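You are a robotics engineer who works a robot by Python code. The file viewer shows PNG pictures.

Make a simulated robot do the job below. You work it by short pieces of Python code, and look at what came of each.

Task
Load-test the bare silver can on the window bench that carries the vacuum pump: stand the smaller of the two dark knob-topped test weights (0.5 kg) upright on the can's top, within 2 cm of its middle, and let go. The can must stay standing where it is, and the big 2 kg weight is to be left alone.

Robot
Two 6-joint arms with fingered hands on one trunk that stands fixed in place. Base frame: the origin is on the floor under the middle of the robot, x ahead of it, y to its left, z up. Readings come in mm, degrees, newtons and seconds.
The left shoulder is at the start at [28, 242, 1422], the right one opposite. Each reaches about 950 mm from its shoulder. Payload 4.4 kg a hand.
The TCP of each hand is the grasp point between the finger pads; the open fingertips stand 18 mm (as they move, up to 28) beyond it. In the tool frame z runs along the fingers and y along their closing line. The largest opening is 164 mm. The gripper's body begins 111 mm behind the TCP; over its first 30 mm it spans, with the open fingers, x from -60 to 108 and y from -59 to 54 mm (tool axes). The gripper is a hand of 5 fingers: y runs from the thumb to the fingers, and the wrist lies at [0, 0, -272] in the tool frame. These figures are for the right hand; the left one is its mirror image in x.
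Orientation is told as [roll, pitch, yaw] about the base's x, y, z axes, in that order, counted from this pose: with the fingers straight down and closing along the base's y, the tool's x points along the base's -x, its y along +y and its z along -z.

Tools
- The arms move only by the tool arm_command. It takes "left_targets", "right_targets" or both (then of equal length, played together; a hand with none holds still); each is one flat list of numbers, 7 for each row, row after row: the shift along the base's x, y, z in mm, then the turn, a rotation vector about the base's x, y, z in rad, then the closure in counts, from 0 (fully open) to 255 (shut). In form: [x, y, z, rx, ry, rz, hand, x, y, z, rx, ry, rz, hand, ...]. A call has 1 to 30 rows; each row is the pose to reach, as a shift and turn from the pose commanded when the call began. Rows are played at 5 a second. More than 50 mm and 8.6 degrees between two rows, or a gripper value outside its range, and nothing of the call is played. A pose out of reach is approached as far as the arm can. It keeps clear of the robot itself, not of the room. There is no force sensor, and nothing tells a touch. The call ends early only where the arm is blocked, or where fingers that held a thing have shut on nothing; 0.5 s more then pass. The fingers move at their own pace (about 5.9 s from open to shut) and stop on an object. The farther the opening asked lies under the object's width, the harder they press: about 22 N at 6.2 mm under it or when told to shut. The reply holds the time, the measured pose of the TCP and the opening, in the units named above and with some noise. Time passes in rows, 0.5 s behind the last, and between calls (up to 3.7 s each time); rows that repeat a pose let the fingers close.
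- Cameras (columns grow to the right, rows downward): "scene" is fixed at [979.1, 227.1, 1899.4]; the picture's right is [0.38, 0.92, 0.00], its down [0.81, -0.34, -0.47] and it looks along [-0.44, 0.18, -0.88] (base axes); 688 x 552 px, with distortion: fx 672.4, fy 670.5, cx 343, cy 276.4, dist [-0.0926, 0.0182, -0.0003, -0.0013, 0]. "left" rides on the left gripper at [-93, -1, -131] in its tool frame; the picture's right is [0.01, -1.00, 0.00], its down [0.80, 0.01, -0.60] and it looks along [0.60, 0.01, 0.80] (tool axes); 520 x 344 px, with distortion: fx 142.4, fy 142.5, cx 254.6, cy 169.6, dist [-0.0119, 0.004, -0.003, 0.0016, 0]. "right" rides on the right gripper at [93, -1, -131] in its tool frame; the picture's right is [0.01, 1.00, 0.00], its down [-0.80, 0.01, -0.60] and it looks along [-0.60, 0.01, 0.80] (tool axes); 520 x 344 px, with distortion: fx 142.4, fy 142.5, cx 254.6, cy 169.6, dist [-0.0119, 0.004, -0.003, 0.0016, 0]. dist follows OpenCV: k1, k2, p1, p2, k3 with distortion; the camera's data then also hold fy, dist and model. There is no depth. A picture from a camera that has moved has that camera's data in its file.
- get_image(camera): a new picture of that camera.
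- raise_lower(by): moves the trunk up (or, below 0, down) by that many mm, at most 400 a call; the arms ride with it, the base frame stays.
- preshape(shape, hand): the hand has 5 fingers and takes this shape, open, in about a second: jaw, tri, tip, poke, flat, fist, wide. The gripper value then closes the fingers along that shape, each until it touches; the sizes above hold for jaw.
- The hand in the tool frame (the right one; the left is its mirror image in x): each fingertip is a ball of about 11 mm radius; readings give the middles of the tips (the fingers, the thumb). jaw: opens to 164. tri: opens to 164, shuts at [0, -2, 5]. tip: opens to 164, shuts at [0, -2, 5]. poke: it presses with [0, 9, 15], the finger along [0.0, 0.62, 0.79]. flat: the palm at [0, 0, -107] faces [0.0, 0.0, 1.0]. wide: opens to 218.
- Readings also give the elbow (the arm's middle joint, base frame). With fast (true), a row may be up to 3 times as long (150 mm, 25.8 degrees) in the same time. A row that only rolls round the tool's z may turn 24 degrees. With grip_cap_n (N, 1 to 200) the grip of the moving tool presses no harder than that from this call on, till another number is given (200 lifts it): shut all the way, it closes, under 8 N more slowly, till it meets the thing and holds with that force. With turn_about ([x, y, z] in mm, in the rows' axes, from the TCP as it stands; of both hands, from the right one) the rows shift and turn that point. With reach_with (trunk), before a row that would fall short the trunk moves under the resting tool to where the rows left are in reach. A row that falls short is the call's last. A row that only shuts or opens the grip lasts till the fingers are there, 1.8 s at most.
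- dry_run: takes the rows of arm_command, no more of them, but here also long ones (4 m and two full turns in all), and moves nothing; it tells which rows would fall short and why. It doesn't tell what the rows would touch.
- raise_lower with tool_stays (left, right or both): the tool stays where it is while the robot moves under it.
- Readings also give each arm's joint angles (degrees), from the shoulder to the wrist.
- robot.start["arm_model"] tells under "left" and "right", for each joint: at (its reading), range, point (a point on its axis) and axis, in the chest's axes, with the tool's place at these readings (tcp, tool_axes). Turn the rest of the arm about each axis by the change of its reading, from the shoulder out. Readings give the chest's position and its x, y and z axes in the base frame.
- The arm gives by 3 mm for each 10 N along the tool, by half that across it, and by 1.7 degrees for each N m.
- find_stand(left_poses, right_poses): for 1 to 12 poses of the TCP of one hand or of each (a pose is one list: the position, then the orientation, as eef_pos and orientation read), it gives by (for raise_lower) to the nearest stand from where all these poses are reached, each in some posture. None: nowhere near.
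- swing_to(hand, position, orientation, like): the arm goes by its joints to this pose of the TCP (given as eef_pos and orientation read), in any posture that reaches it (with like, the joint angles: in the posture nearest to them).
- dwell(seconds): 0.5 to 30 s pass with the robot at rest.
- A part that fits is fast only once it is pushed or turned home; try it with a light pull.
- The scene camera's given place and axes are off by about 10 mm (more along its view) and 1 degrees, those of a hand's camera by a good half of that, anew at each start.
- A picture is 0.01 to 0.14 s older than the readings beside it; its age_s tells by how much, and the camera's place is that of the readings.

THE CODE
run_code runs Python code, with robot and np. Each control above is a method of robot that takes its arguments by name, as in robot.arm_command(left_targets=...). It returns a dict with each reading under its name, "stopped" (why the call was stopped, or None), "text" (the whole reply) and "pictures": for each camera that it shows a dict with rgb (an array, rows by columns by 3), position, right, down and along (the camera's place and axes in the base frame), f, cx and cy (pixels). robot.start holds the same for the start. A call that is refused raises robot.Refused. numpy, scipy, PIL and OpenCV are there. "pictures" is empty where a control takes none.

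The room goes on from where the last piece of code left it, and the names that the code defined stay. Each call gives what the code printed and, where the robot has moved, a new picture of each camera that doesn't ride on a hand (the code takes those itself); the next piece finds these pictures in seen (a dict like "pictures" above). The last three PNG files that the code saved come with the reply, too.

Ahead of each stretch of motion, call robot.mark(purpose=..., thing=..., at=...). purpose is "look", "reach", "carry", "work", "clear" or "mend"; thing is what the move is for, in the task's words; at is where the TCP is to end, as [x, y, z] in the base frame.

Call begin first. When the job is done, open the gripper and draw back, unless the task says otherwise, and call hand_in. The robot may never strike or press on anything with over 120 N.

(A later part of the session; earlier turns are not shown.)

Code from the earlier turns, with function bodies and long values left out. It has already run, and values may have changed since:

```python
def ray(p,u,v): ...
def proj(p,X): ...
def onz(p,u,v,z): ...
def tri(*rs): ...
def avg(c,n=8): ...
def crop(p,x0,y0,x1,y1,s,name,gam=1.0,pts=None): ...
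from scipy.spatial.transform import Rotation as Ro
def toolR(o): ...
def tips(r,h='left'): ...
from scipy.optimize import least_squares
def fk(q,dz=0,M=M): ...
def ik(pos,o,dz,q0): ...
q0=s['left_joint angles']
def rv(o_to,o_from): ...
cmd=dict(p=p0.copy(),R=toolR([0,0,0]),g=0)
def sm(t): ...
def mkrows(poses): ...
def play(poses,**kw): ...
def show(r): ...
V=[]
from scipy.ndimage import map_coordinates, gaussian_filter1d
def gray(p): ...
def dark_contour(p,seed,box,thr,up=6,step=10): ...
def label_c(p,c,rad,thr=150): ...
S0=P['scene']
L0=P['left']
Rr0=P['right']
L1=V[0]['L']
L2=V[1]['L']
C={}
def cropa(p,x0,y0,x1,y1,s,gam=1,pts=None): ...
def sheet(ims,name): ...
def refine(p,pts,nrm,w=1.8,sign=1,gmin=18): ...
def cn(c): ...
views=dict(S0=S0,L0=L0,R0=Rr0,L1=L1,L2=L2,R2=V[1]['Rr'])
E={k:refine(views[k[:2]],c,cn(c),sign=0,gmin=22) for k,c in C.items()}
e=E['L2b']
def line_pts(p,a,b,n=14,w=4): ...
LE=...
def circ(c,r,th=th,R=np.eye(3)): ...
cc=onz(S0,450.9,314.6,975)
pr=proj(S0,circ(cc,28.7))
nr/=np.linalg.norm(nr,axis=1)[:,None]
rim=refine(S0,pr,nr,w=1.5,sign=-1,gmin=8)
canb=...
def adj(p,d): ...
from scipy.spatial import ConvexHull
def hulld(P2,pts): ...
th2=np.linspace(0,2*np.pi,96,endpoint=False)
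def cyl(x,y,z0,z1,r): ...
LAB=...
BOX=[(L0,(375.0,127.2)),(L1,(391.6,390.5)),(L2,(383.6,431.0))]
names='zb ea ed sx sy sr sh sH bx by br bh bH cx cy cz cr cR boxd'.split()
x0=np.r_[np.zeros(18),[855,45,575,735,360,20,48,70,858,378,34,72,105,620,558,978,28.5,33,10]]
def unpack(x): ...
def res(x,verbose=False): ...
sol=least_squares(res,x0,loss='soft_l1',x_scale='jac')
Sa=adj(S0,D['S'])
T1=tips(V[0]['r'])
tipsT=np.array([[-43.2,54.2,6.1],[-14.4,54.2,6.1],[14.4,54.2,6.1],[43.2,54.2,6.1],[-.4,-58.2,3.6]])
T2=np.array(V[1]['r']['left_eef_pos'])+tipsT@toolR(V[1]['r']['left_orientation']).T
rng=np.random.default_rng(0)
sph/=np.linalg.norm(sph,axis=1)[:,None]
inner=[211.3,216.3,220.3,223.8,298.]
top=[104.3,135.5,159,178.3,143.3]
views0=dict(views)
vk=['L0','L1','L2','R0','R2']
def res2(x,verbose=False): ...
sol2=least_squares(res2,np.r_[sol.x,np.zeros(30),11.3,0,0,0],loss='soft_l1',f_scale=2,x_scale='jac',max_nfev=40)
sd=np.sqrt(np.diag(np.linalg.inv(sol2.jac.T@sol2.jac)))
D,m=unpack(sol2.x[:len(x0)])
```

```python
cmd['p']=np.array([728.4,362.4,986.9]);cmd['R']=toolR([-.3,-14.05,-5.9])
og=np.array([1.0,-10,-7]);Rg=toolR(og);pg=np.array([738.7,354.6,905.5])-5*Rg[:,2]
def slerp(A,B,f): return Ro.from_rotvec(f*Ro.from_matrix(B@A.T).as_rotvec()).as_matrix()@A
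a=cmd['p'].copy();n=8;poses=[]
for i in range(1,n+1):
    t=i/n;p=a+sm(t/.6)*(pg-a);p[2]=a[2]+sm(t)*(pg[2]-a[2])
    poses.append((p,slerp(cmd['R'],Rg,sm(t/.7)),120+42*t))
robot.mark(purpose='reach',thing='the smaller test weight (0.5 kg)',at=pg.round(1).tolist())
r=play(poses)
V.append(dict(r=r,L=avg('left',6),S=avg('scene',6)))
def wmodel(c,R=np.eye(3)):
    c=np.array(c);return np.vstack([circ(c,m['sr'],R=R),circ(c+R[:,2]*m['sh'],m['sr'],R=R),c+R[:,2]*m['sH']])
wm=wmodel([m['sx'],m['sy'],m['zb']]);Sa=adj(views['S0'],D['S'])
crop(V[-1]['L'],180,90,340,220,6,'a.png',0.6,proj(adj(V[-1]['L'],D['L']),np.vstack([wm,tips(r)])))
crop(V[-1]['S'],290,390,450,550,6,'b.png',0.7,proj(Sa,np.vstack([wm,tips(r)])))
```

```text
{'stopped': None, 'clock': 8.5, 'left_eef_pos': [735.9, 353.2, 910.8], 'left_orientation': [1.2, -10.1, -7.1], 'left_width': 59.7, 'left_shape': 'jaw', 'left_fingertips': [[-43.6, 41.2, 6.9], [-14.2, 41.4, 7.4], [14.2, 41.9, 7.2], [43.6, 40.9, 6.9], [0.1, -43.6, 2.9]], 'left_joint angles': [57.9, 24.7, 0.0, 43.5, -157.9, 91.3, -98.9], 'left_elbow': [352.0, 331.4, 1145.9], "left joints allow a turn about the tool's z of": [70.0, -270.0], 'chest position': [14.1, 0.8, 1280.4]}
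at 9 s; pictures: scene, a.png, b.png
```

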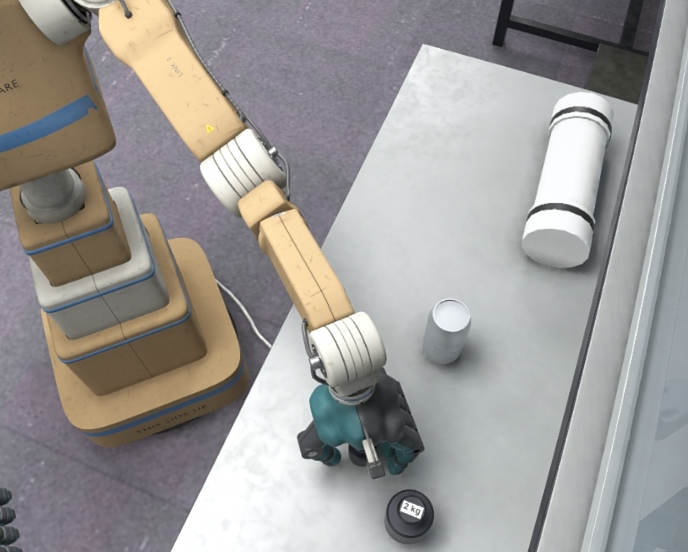

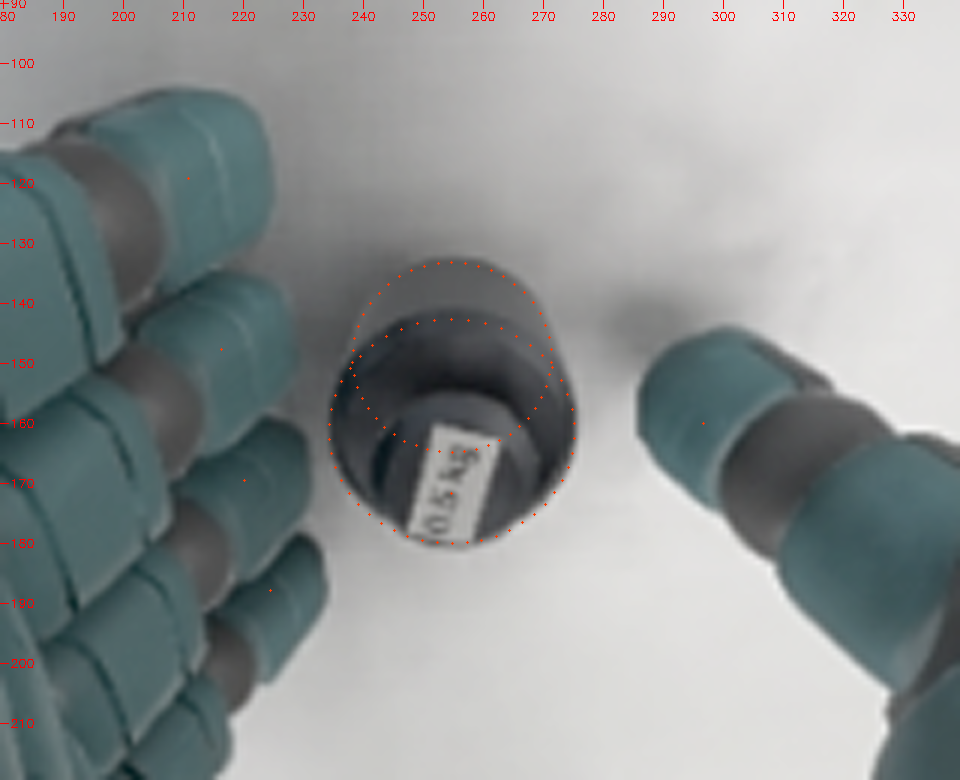

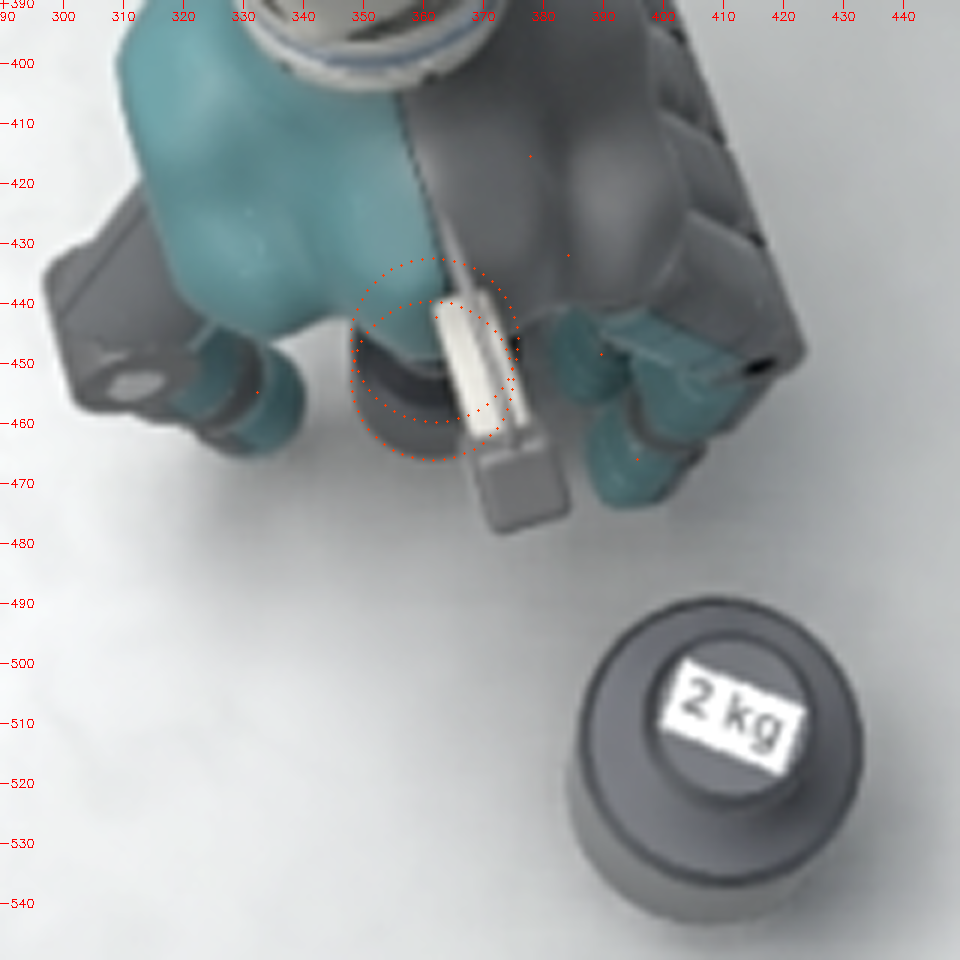

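```python
a=cmd['p'].copy();b=a+[2.3,1.2,0]
robot.mark(purpose='reach',thing='the smaller test weight (0.5 kg)',at=[738.2,354.4,910.8])
poses=[(a+(b-a)*min(1,i/2),Rg,min(222,162+9*i)) for i in range(1,8)]
r=play(poses)
V.append(dict(r=r,L=avg('left',6),S=avg('scene',6)))
crop(V[-1]['L'],180,90,340,220,6,'a.png',0.6,proj(adj(V[-1]['L'],D['L']),np.vstack([wm,tips(r)])))
crop(V[-1]['S'],290,390,450,550,6,'b.png',0.7,proj(Sa,np.vstack([wm,tips(r)])))
```

```text
{'stopped': None, 'clock': 10.8, 'left_eef_pos': [738.6, 353.7, 910.9], 'left_orientation': [1.2, -10.0, -7.2], 'left_width': 36.3, 'left_shape': 'jaw', 'left_fingertips': [[-42.9, 27.9, 6.1], [-14.3, 27.9, 6.1], [13.6, 28.1, 6.7], [43.2, 28.0, 5.7], [-0.3, -28.9, 1.6]], 'left_joint angles': [58.4, 24.7, 0.0, 42.5, -158.0, 90.9, -99.1], 'left_elbow': [353.0, 329.2, 1148.7], "left joints allow a turn about the tool's z of": [70.0, -270.0], 'chest position': [14.5, 0.5, 1280.4]}
at 11 s; pictures: scene, a.png, b.png
```

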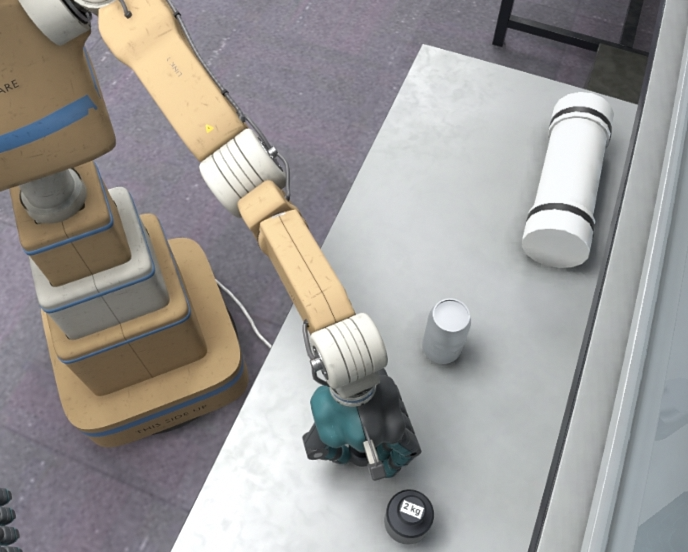

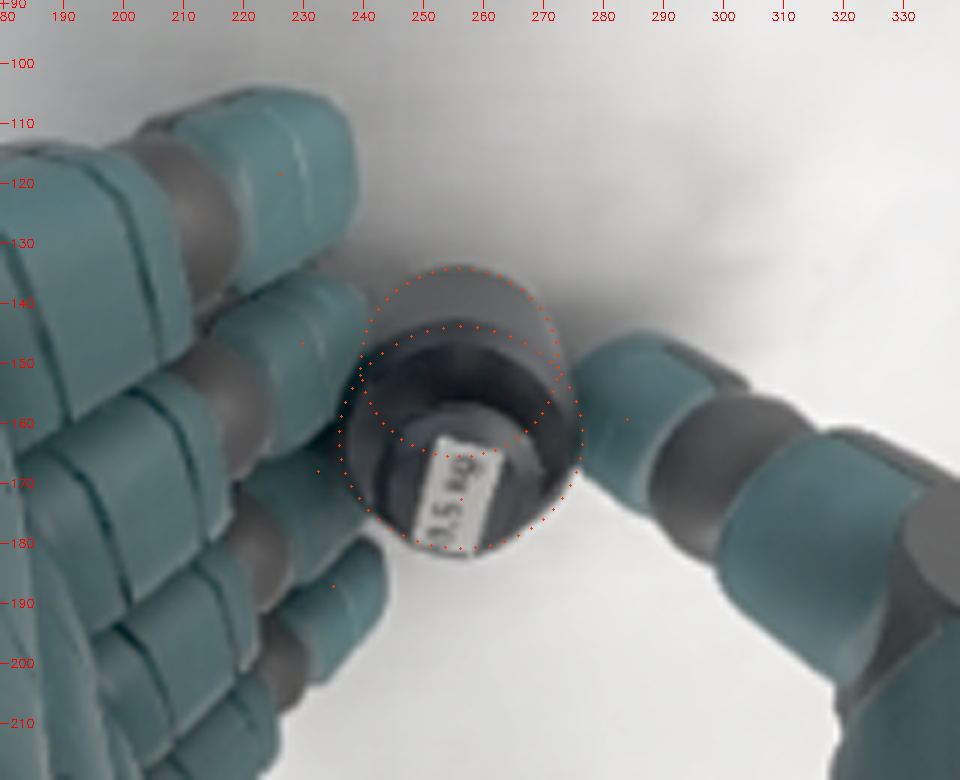

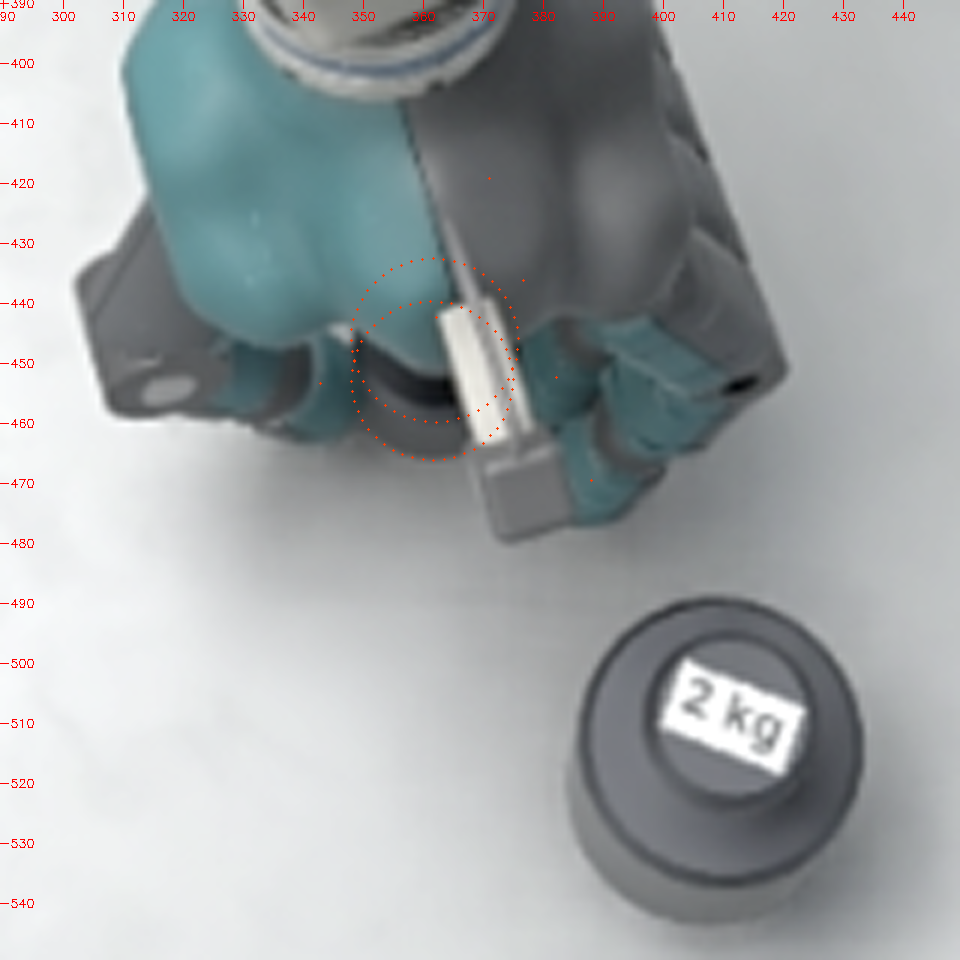

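```python
off=cmd['p']-np.array([738.4,353.9,910.9]);cmd['p']=cmd['p']-off
a=cmd['p'].copy();B=np.array([a,a+[0,0,135],[680,425,1095],[610,548,1083]])
n=16;poses=[]
for i in range(1,n+1):
    t=sm(i/n);p=(1-t)**3*B[0]+3*t*(1-t)**2*B[1]+3*t*t*(1-t)*B[2]+t**3*B[3]
    poses.append((p,Rg,222))
print(np.array([p for p,_,_ in poses]).round())
d=robot.dry_run(left_targets=mkrows(poses));print(d['text'])
if 'fall short' not in d['text']:
    robot.mark(purpose='carry',thing='the smaller test weight (0.5 kg), to the top of the silver can',at=B[3].tolist())
    r=play(poses)
    V.append(dict(r=r,L=avg('left',8),S=avg('scene',8)))
    crop(V[-1]['L'],200,100,320,200,9,'a.png',0.8)
    crop(V[-1]['S'],380,230,540,380,6,'b.png',0.8)
    crop(V[-1]['L'],0,0,520,344,2,'c.png',0.8)
```

```text
[[ 738.  354.  915.]
 [ 738.  354.  928.]
 [ 737.  356.  946.]
 [ 734.  359.  968.]
 [ 730.  365.  991.]
 [ 722.  375. 1014.]
 [ 713.  388. 1035.]
 [ 700.  405. 1052.]
 [ 687.  425. 1066.]
 [ 671.  447. 1075.]
 [ 656.  471. 1081.]
 [ 642.  494. 1084.]
 [ 629.  515. 1085.]
 [ 619.  532. 1084.]
 [ 612.  544. 1083.]
 [ 610.  548. 1083.]]
every row is in reach
left fingertips at the last pose, as now bent (base frame): [[656.0, 571.0, 1085.0], [628.0, 575.0, 1080.0], [600.0, 578.0, 1075.0], [572.0, 582.0, 1070.0], [606.0, 520.0, 1080.0]]
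{'stopped': 'stopped in row 8 (left hand): the held thing left the tool; the commanded pose is now the measured one', 'clock': 12.6, 'left_eef_pos': [707.8, 393.6, 1040.0], 'left_orientation': [1.1, -10.3, -7.2], 'left_width': 23.1, 'left_shape': 'jaw', 'left_fingertips': [[-43.0, 23.2, 5.2], [-13.4, 22.8, 6.9], [13.8, 23.2, 5.5], [43.2, 22.8, 5.9], [0.6, -18.5, 0.9]], 'left_joint angles': [60.0, 33.4, 0.0, 57.6, -151.2, 108.3, -97.2], 'left_elbow': [352.3, 376.2, 1180.2], "left joints allow a turn about the tool's z of": [70.0, -270.0], 'chest position': [14.4, 2.9, 1279.4]}
at 13 s; pictures: scene, a.png, b.png, c.png
```

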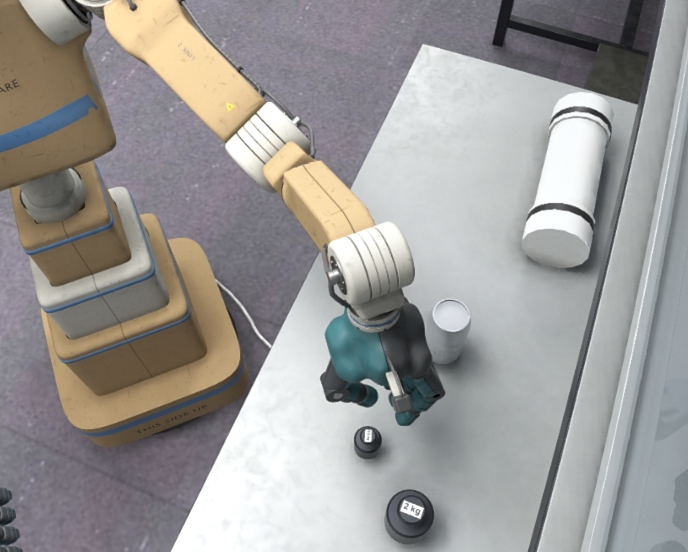

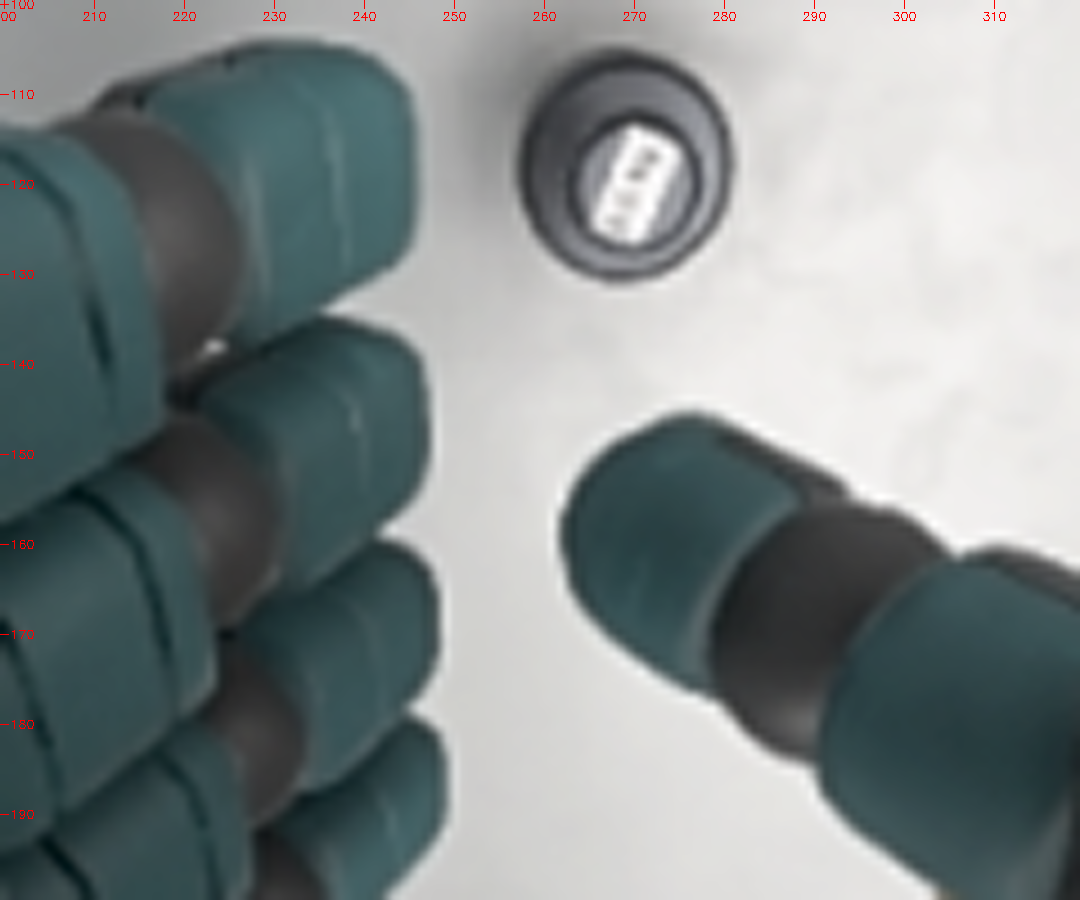

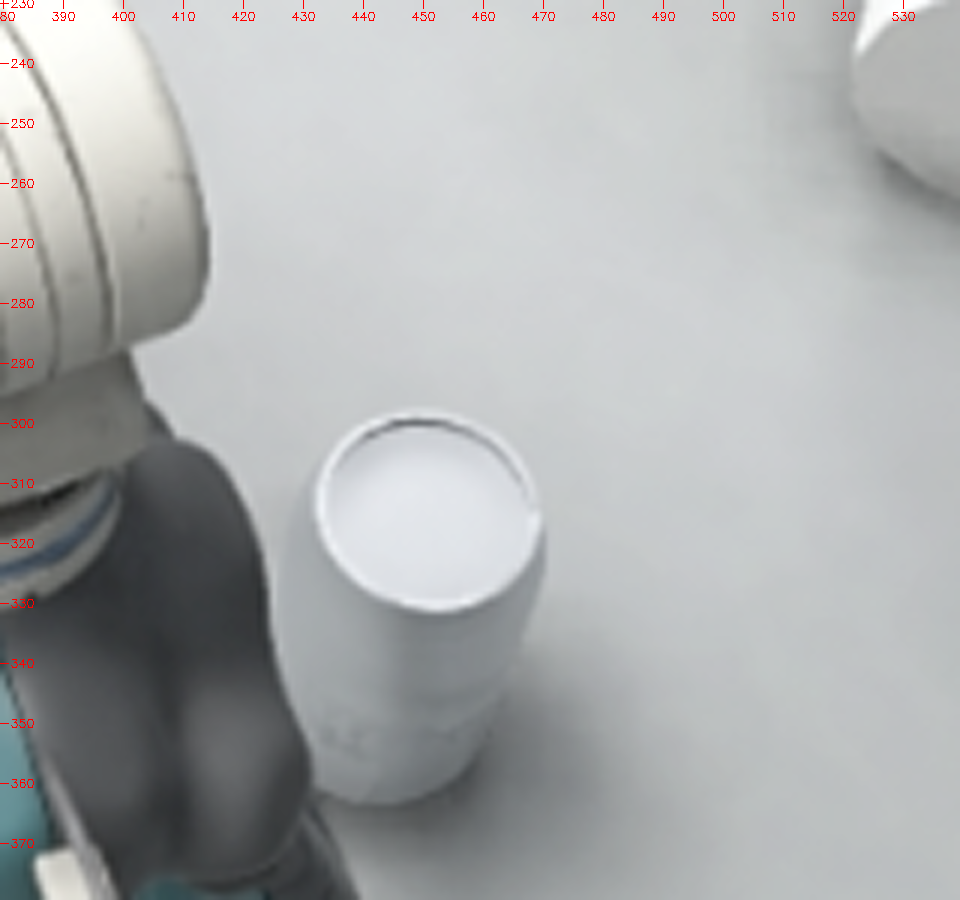

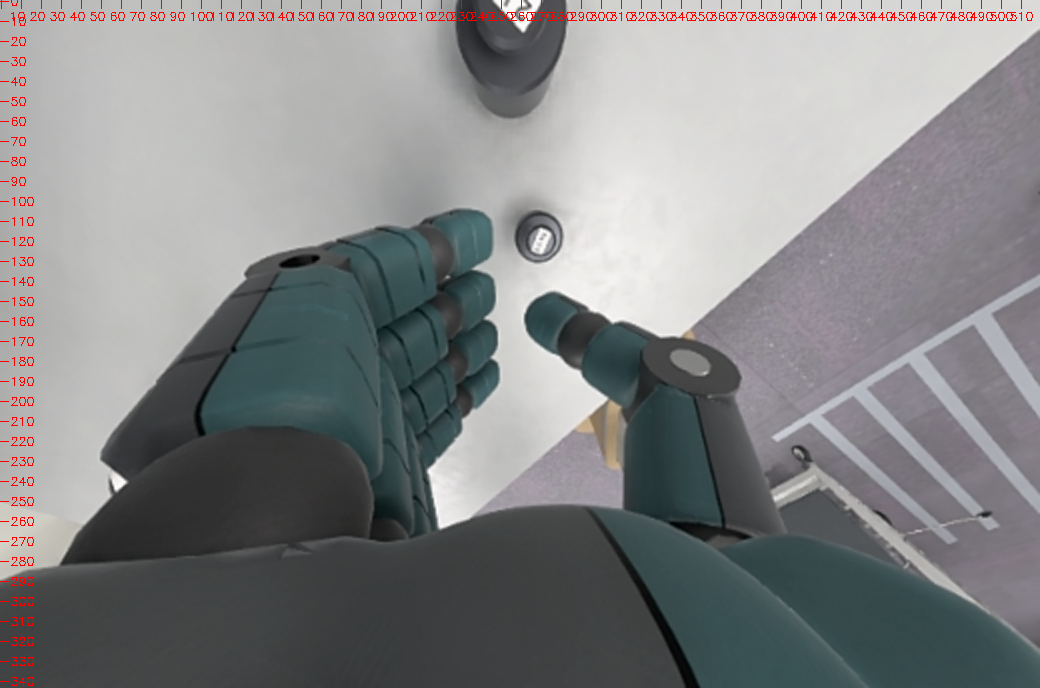

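```python
print(V[-1]['r']['text']);print(V[-2]['r']['text'])
r=robot.get_image(camera='left');print(r['text'])
L5=avg('left',6);S5=avg('scene',6)
cs=label_c(S5,(368.5,435.5),8.5);cl=label_c(L5,(270.2,120),7.5);print(cs,cl)
La=adj(L5,D['L'])
print(tri(ray(Sa,*cs),ray(La,*cl)),onz(Sa,*cs,m['zb']+m['sH']),onz(La,*cl,m['zb']+m['sH']))
sheet([cropa(V[2]['L'],215,125,305,195,8,.45),cropa(V[3]['L'],215,125,305,195,8,.45)],'a.png')
crop(S5,310,340,460,480,7,'b.png',.6)
```

```text
clock: 12.6
left_eef_pos: [707.8, 393.6, 1040.0]
left_orientation: [1.1, -10.3, -7.2]
left_width: 23.1
left_shape: jaw
left_fingertips: [[-43.0, 23.2, 5.2], [-13.4, 22.8, 6.9], [13.8, 23.2, 5.5], [43.2, 22.8, 5.9], [0.6, -18.5, 0.9]]
left_joint angles: [60.0, 33.4, 0.0, 57.6, -151.2, 108.3, -97.2]
left_elbow: [352.3, 376.2, 1180.2]
right_eef_pos: [661.3, -241.5, 960.7]
right_orientation: [-0.3, 0.0, 0.0]
right_width: 164.0
right_shape: jaw
right_fingertips: [[43.0, 94.0, 7.2], [14.4, 92.8, 7.6], [-14.8, 92.7, 7.0], [-43.4, 92.9, 6.7], [-0.5, -96.4, 4.4]]
right_joint angles: [56.2, 16.1, 0.0, 62.6, 18.4, -116.2, -80.4]
right_elbow: [351.8, -285.0, 1120.8]
left joints allow a turn about the tool's z of: [70.0, -270.0]
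trunk travel left (down, up): [-533.0, 209.0]
chest position: [14.4, 2.9, 1279.4]
chest axes: [[0.9998, -0.0002, -0.021], [0.0002, 1.0, -0.0015], [0.021, 0.0015, 0.9998]]
stopped in row 8 (left hand): the held thing left the tool; the commanded pose is now the measured one
clock: 10.8
left_eef_pos: [738.6, 353.7, 910.9]
left_orientation: [1.2, -10.0, -7.2]
left_width: 36.3
left_shape: jaw
left_fingertips: [[-42.9, 27.9, 6.1], [-14.3, 27.9, 6.1], [13.6, 28.1, 6.7], [43.2, 28.0, 5.7], [-0.3, -28.9, 1.6]]
left_joint angles: [58.4, 24.7, 0.0, 42.5, -158.0, 90.9, -99.1]
left_elbow: [353.0, 329.2, 1148.7]
right_eef_pos: [662.3, -240.4, 961.1]
right_orientation: [-0.3, 0.0, 0.0]
right_width: 164.0
right_shape: jaw
right_fingertips: [[43.0, 94.0, 7.2], [14.4, 92.8, 7.6], [-14.8, 92.7, 7.0], [-43.4, 92.9, 6.7], [-0.5, -96.4, 4.4]]
right_joint angles: [56.1, 16.0, 0.0, 62.8, 18.4, -116.3, -80.4]
right_elbow: [351.8, -285.0, 1120.8]
left joints allow a turn about the tool's z of: [70.0, -270.0]
trunk travel left (down, up): [-533.0, 209.0]
chest position: [14.5, 0.5, 1280.4]
chest axes: [[0.9998, 0.0, -0.0217], [0.0, 1.0, -0.0007], [0.0217, 0.0007, 0.9998]]
taken
[367.71 435.19] [270.32 120.28]
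(array([732.63, 366.87, 935.8 ]), [np.float64(0.976658797312055), np.float64(0.9766587973117851)]) [731.92 366.37 936.56] [733.64 367.36 936.56]
at 13 s; pictures: a.png, b.png
```

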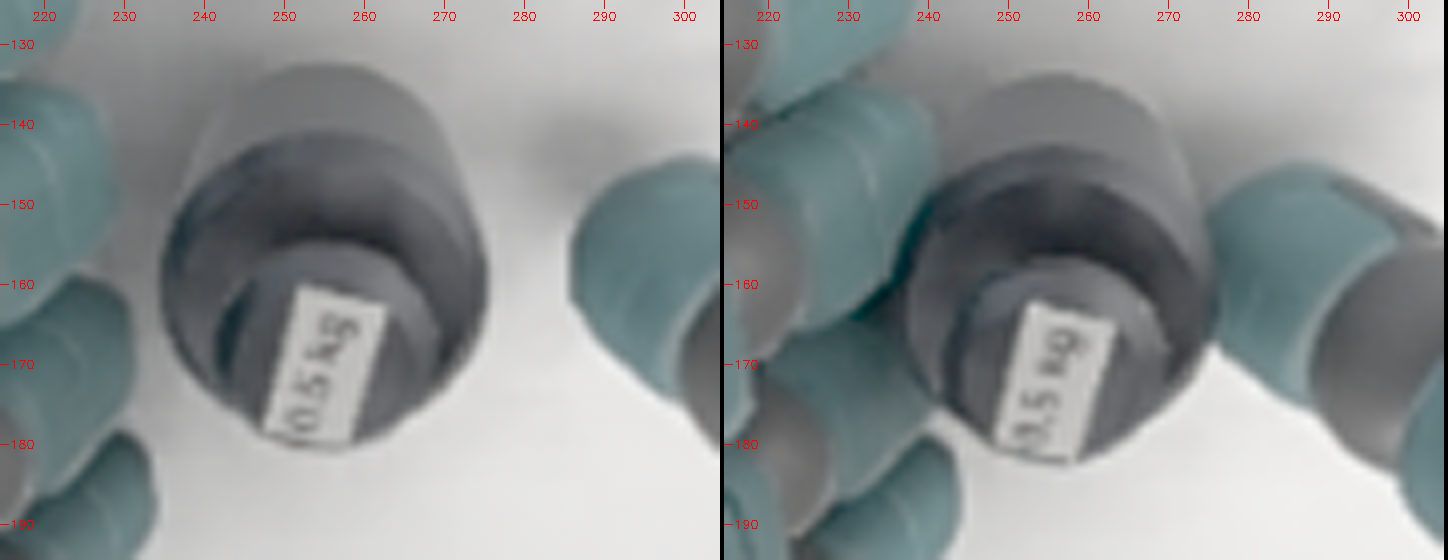

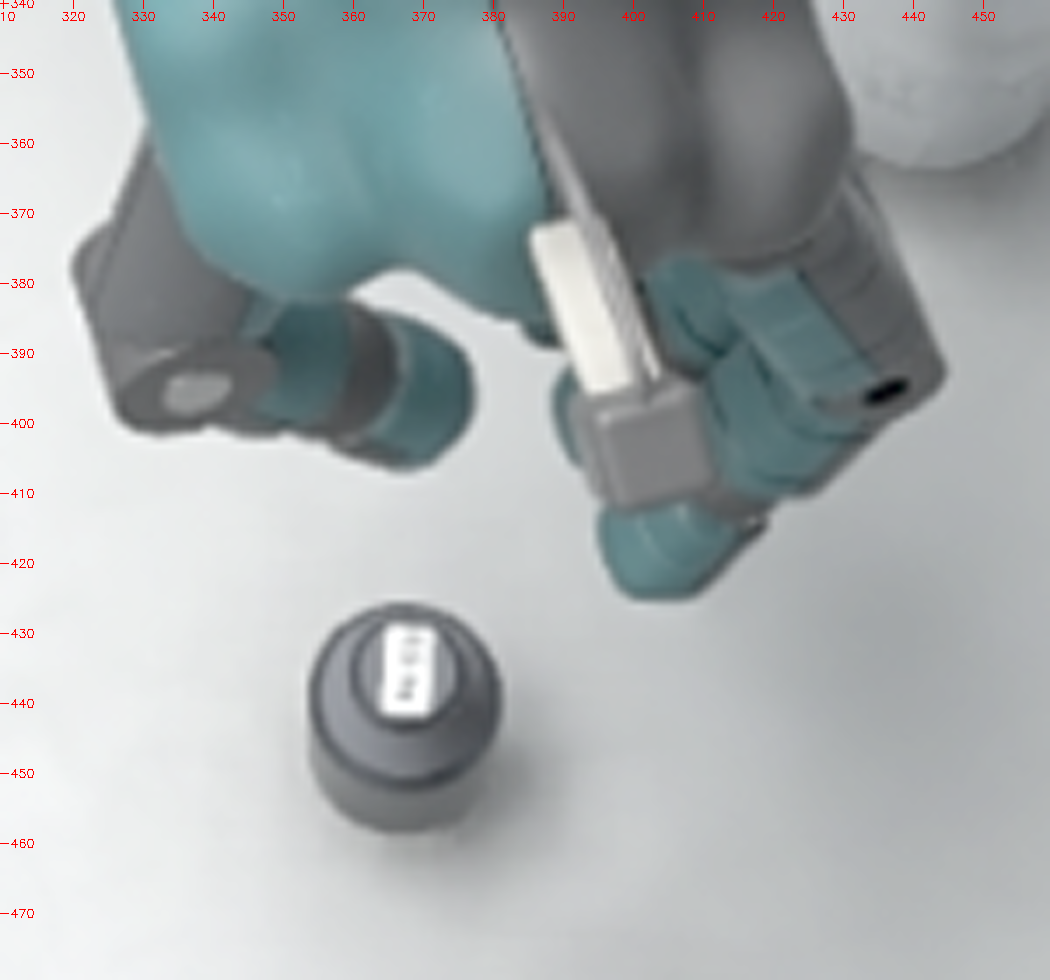

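```python
sheet([cropa(V[4]['L'],200,100,320,200,6,.6),cropa(L5,200,100,320,200,6,.6)],'a.png')
print(robot.dry_run(left_targets=[0,0,0,0,0,0,222])['text']);print(tips(V[4]['r']))
cmd['p']=np.array(V[4]['r']['left_eef_pos']);cmd['R']=toolR(V[4]['r']['left_orientation'])
for og in ([4,-8,-20],[4,-7,-25],[4.5,-6,-30],[4.5,-7,-30],[4.5,-8,-25]):
    Rg=toolR(og);pg=np.array([732.6,366.8,900.5])-4*Rg[:,2]
    path=[pg+[0,0,60],pg,pg+[0,0,50],pg+[-20,35,140],np.array([680,440,1065.]),np.array([628,547,1070.]),np.array([628,547,1025.]),np.array([620,547,1100.])]
    print(og,pg,[ik(p+[-9,-1,6],Rg,-140,q0)[0][[3,4,5]].round().tolist() for p in path])
    print(robot.dry_run(left_targets=mkrows([(p,Rg,120) for p in path]))['text'].split('\n')[0])
```

```text
every row is in reach
left fingertips at the last pose, as now bent (base frame): [[754.0, 409.0, 1042.0], [726.0, 413.0, 1037.0], [699.0, 416.0, 1031.0], [670.0, 420.0, 1026.0], [706.0, 373.0, 1038.0]]
[[ 753.54  411.3  1043.01]
 [ 724.9   414.55 1036.04]
 [ 698.15  418.31 1032.56]
 [ 669.47  421.53 1026.9 ]
 [ 705.12  375.31 1038.66]]
[4, -8, -20] [731.98 366.73 904.45] [[43.0, -158.0, 97.0], [38.0, -159.0, 90.0], [42.0, -158.0, 96.0], [50.0, -154.0, 107.0], [58.0, -149.0, 112.0], [60.0, -139.0, 111.0], [60.0, -139.0, 107.0], [61.0, -137.0, 114.0]]
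every row is in reach
[4, -7, -25] [732.04 366.75 904.46] [[40.0, -158.0, 97.0], [35.0, -159.0, 89.0], [40.0, -158.0, 96.0], [48.0, -154.0, 107.0], [57.0, -149.0, 112.0], [58.0, -139.0, 111.0], [59.0, -139.0, 107.0], [59.0, -138.0, 115.0]]
every row is in reach
[4.5, -6, -30] [732.08 366.74 904.47] [[39.0, -159.0, 97.0], [33.0, -160.0, 89.0], [38.0, -159.0, 96.0], [47.0, -155.0, 107.0], [56.0, -150.0, 113.0], [57.0, -140.0, 112.0], [58.0, -140.0, 108.0], [59.0, -139.0, 115.0]]
every row is in reach
[4.5, -7, -30] [732.02 366.77 904.46] [[41.0, -158.0, 97.0], [36.0, -159.0, 89.0], [40.0, -158.0, 96.0], [49.0, -154.0, 107.0], [57.0, -148.0, 112.0], [58.0, -139.0, 111.0], [59.0, -139.0, 107.0], [60.0, -137.0, 114.0]]
every row is in reach
[4.5, -8, -25] [731.96 366.75 904.45] [[43.0, -158.0, 97.0], [38.0, -159.0, 90.0], [43.0, -158.0, 96.0], [51.0, -154.0, 107.0], [59.0, -148.0, 112.0], [60.0, -138.0, 111.0], [60.0, -138.0, 107.0], [61.0, -137.0, 114.0]]
every row is in reach
at 13 s; pictures: scene, a.png
```

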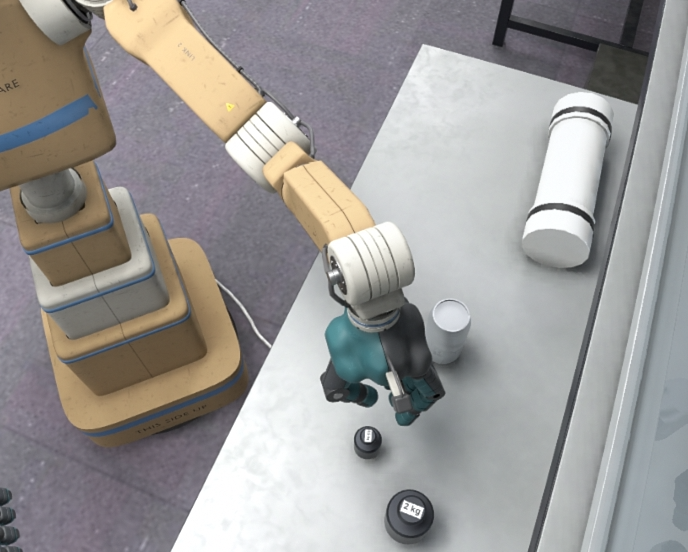

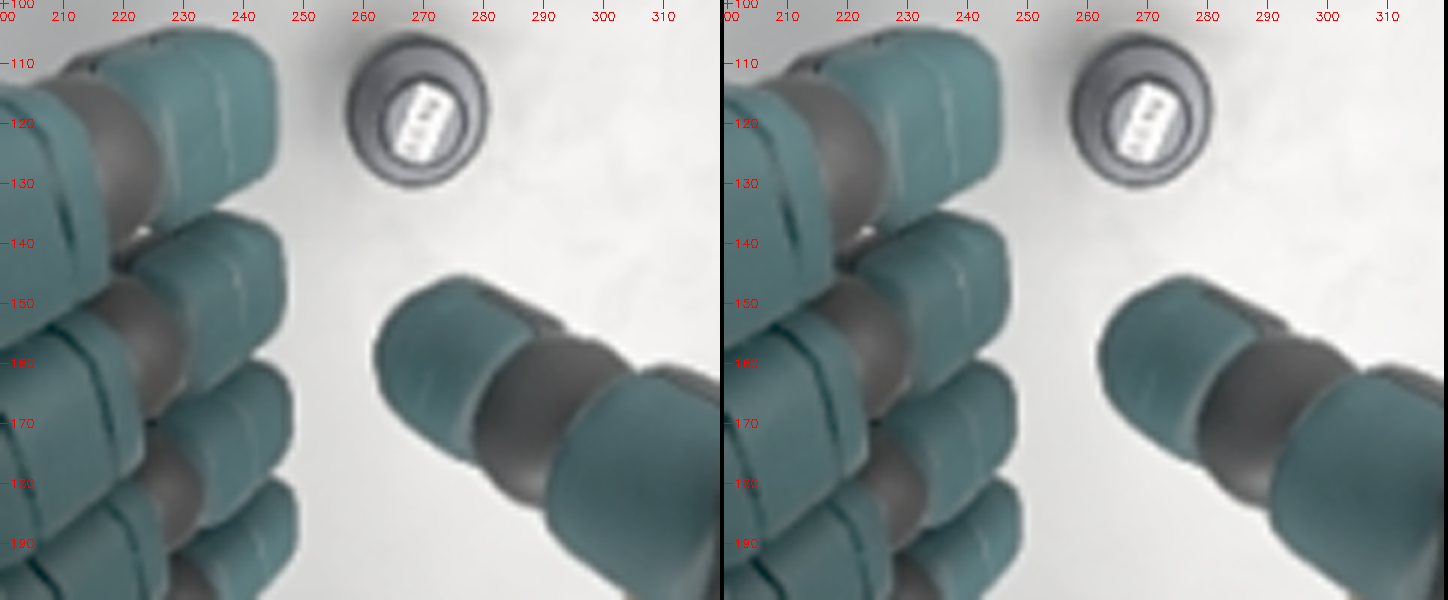

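```python
cmd['p']=np.array([708.0,392.3,1039.9])
og=np.array([4,-7,-25.]);Rg=toolR(og);wc=np.array([732.3,366.6,m['zb']]);pg=np.array([wc[0],wc[1],900.8])-4*Rg[:,2]
a=cmd['p'].copy();n=13;poses=[]
for i in range(1,n+1):
    t=i/n;p=a+sm(t/.65)*(pg-a);p[2]=a[2]+sm(t)*(pg[2]-a[2])
    poses.append((p,slerp(cmd['R'],Rg,sm(t/.7)),160))
robot.mark(purpose='mend',thing='the smaller test weight (0.5 kg), which slipped out: grasp it anew, lower',at=pg.round(1).tolist())
r=play(poses)
def look(r,wm,box=(180,90,340,220),sbox=(290,370,450,530)):
    V.append(dict(r=r,L=avg('left',6),S=avg('scene',6)))
    crop(V[-1]['L'],*box,6,'a.png',0.6,proj(adj(V[-1]['L'],D['L']),np.vstack([wm,tips(r)])))
    crop(V[-1]['S'],*sbox,6,'b.png',0.7,proj(Sa,np.vstack([wm,tips(r)])))
wm=wmodel(wc);look(r,wm);print(pg)
```

```text
{'stopped': None, 'clock': 15.6, 'left_eef_pos': [730.1, 367.0, 905.0], 'left_orientation': [3.9, -6.7, -24.8], 'left_width': 60.4, 'left_shape': 'jaw', 'left_fingertips': [[-42.9, 40.9, 6.6], [-14.0, 40.4, 6.9], [13.6, 41.2, 6.9], [42.8, 40.2, 6.8], [0.5, -44.5, 2.9]], 'left_joint angles': [59.6, 25.3, 0.0, 38.7, -158.6, 90.9, -118.2], 'left_elbow': [359.5, 333.2, 1156.9], "left joints allow a turn about the tool's z of": [50.0, -290.0], 'chest position': [13.1, 1.4, 1280.2]}
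[731.74 366.55 904.76]
at 16 s; pictures: scene, a.png, b.png
```

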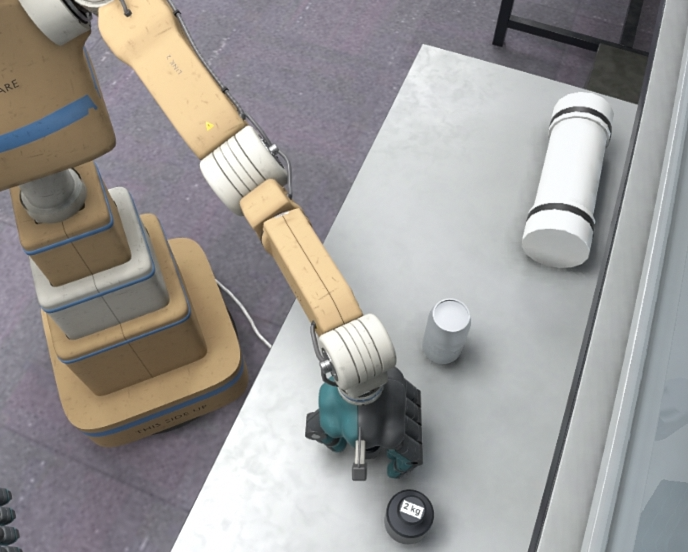

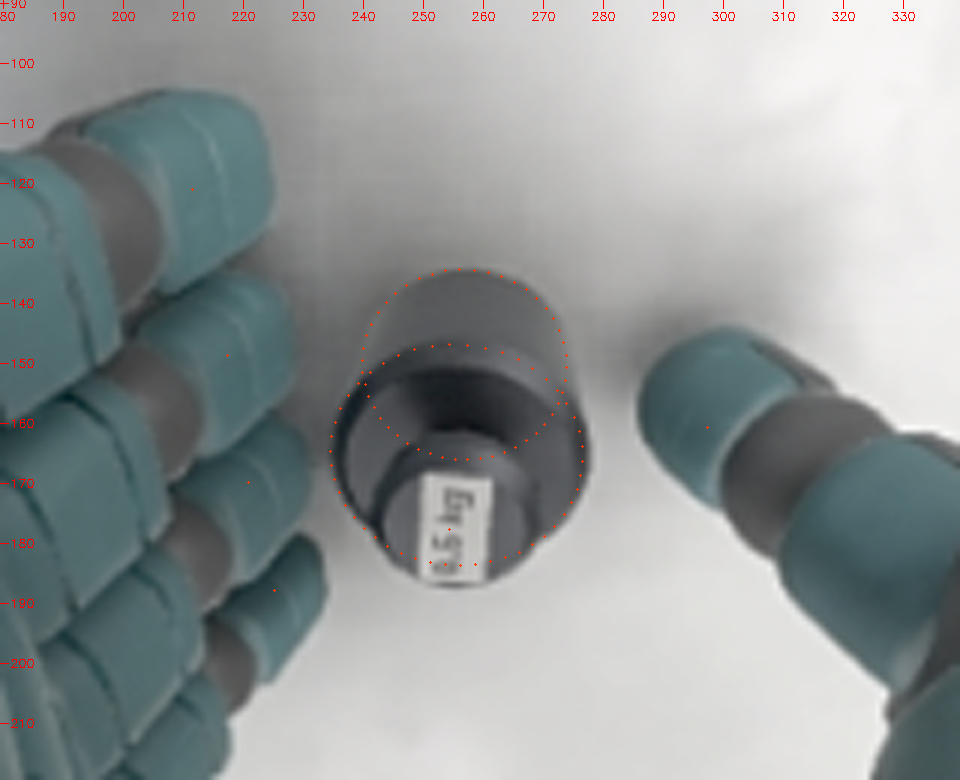

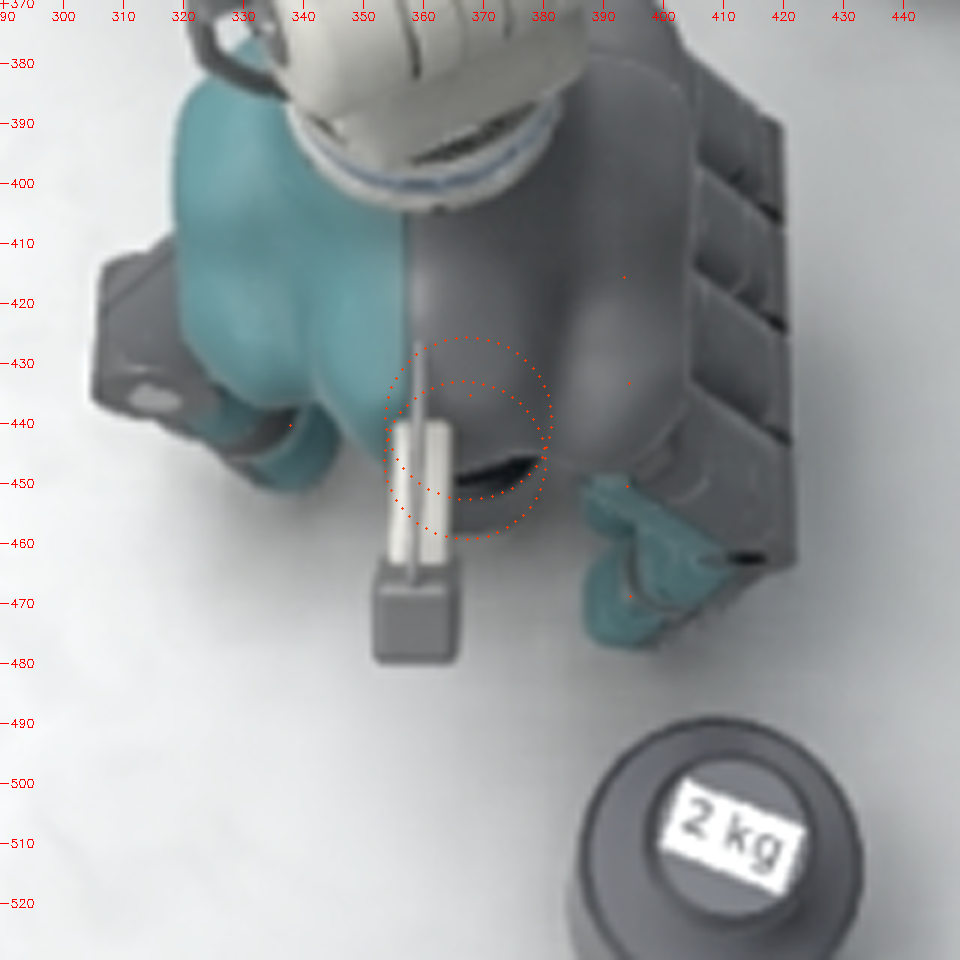

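```python
a=cmd['p'].copy();b=a+[1.2,-.4,0]
robot.mark(purpose='mend',thing='the smaller test weight (0.5 kg): grip it firmly',at=[731.5,366.6,905])
r=play([(b,Rg,200)]+[(b,Rg,255)]*5)
look(r,wm)
```

```text
{'stopped': None, 'clock': 19.5, 'left_eef_pos': [731.9, 366.8, 904.6], 'left_orientation': [3.9, -6.8, -24.8], 'left_width': 33.7, 'left_shape': 'jaw', 'left_fingertips': [[-43.3, 23.6, 6.7], [-14.7, 22.7, 6.5], [14.5, 23.6, 6.0], [42.9, 22.6, 5.3], [0.8, -35.3, 3.2]], 'left_joint angles': [60.0, 25.1, 0.0, 37.9, -159.0, 90.4, -118.3], 'left_elbow': [360.1, 329.0, 1160.0], "left joints allow a turn about the tool's z of": [50.0, -290.0], 'chest position': [13.2, 1.6, 1280.1]}
at 20 s; pictures: scene, a.png, b.png
```

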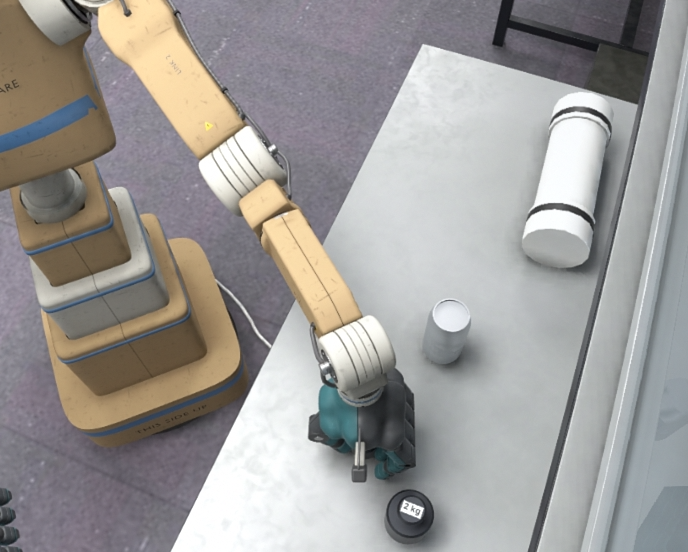

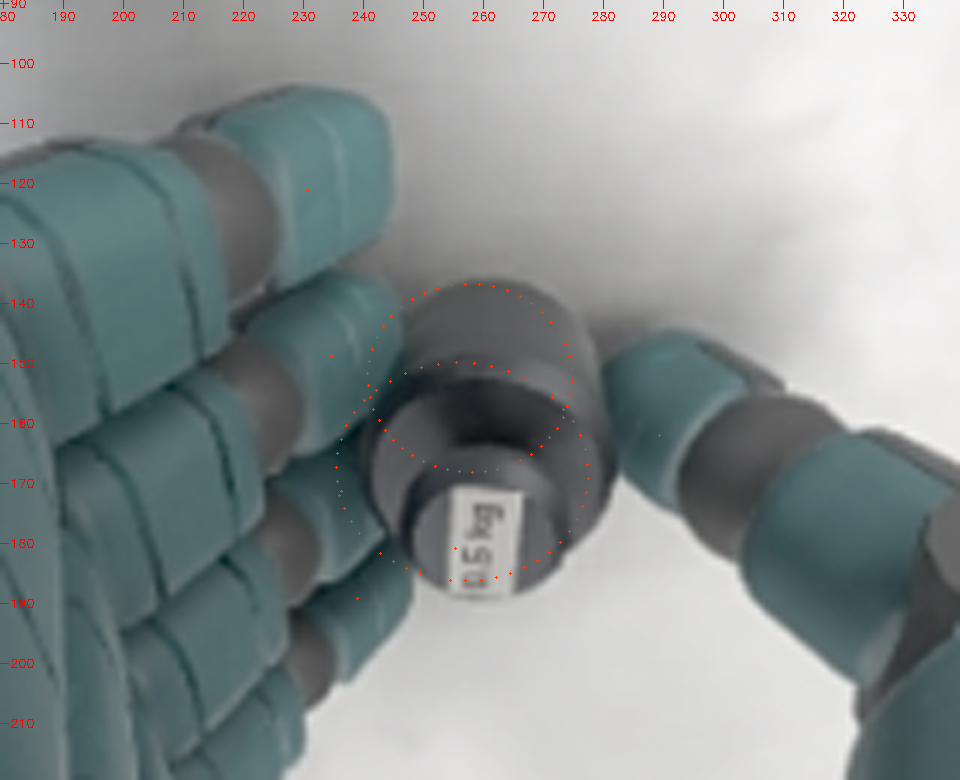

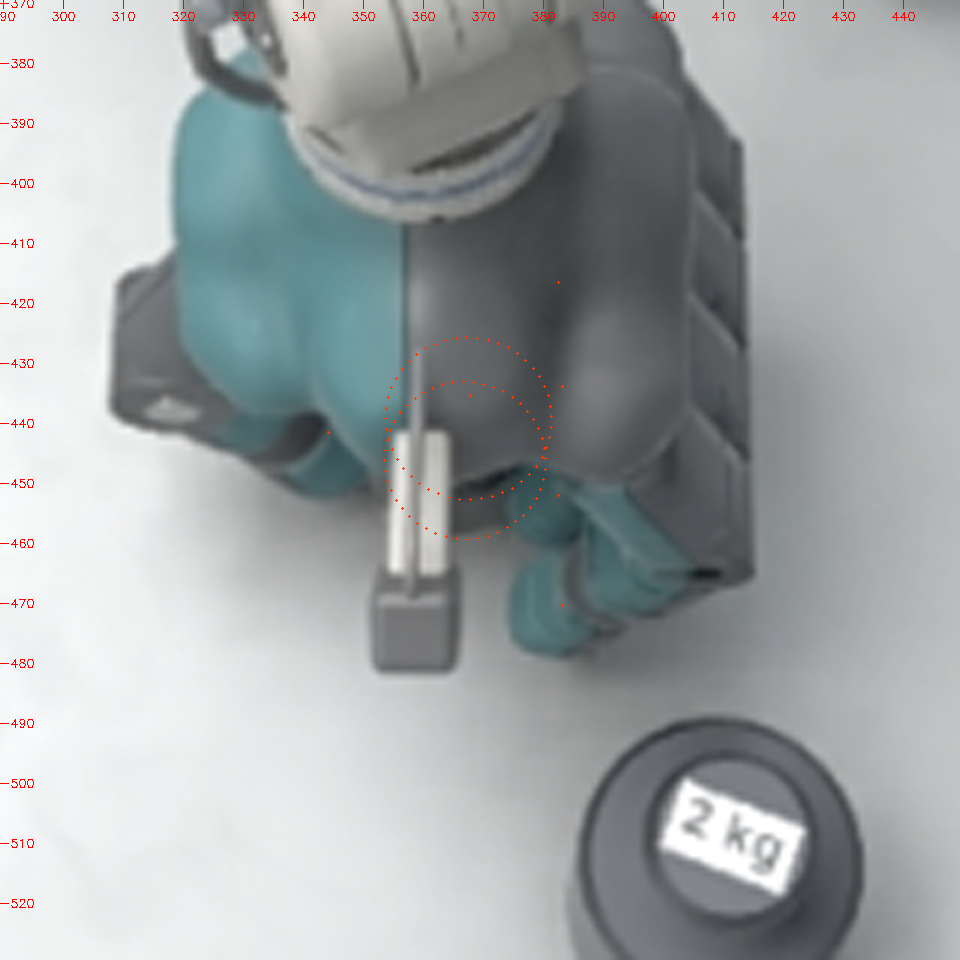

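```python
cmd['p']=np.array([731.6,366.7,904.8]);a=cmd['p'].copy()
robot.mark(purpose='mend',thing='the smaller test weight (0.5 kg): check the new grip with a short lift',at=(a+[0,0,8]).tolist())
r=play([(a+[0,0,z],Rg,255) for z in (1,3,5.5,7.3,8)])
look(r,wm)
sheet([cropa(V[-2]['L'],220,125,305,200,8,.5),cropa(V[-1]['L'],220,125,305,200,8,.5)],'c.png')
```

```text
{'stopped': None, 'clock': 20.8, 'left_eef_pos': [731.9, 366.0, 912.9], 'left_orientation': [4.0, -6.9, -24.8], 'left_width': 33.7, 'left_shape': 'jaw', 'left_fingertips': [[-43.3, 23.6, 6.7], [-14.7, 22.7, 6.5], [14.5, 23.6, 6.0], [42.9, 22.6, 5.3], [0.8, -35.3, 3.2]], 'left_joint angles': [60.1, 25.4, 0.0, 39.1, -158.7, 91.7, -118.0], 'left_elbow': [363.3, 330.4, 1163.2], "left joints allow a turn about the tool's z of": [50.0, -290.0], 'chest position': [16.8, 1.9, 1279.9]}
at 21 s; pictures: scene, a.png, b.png, c.png
```

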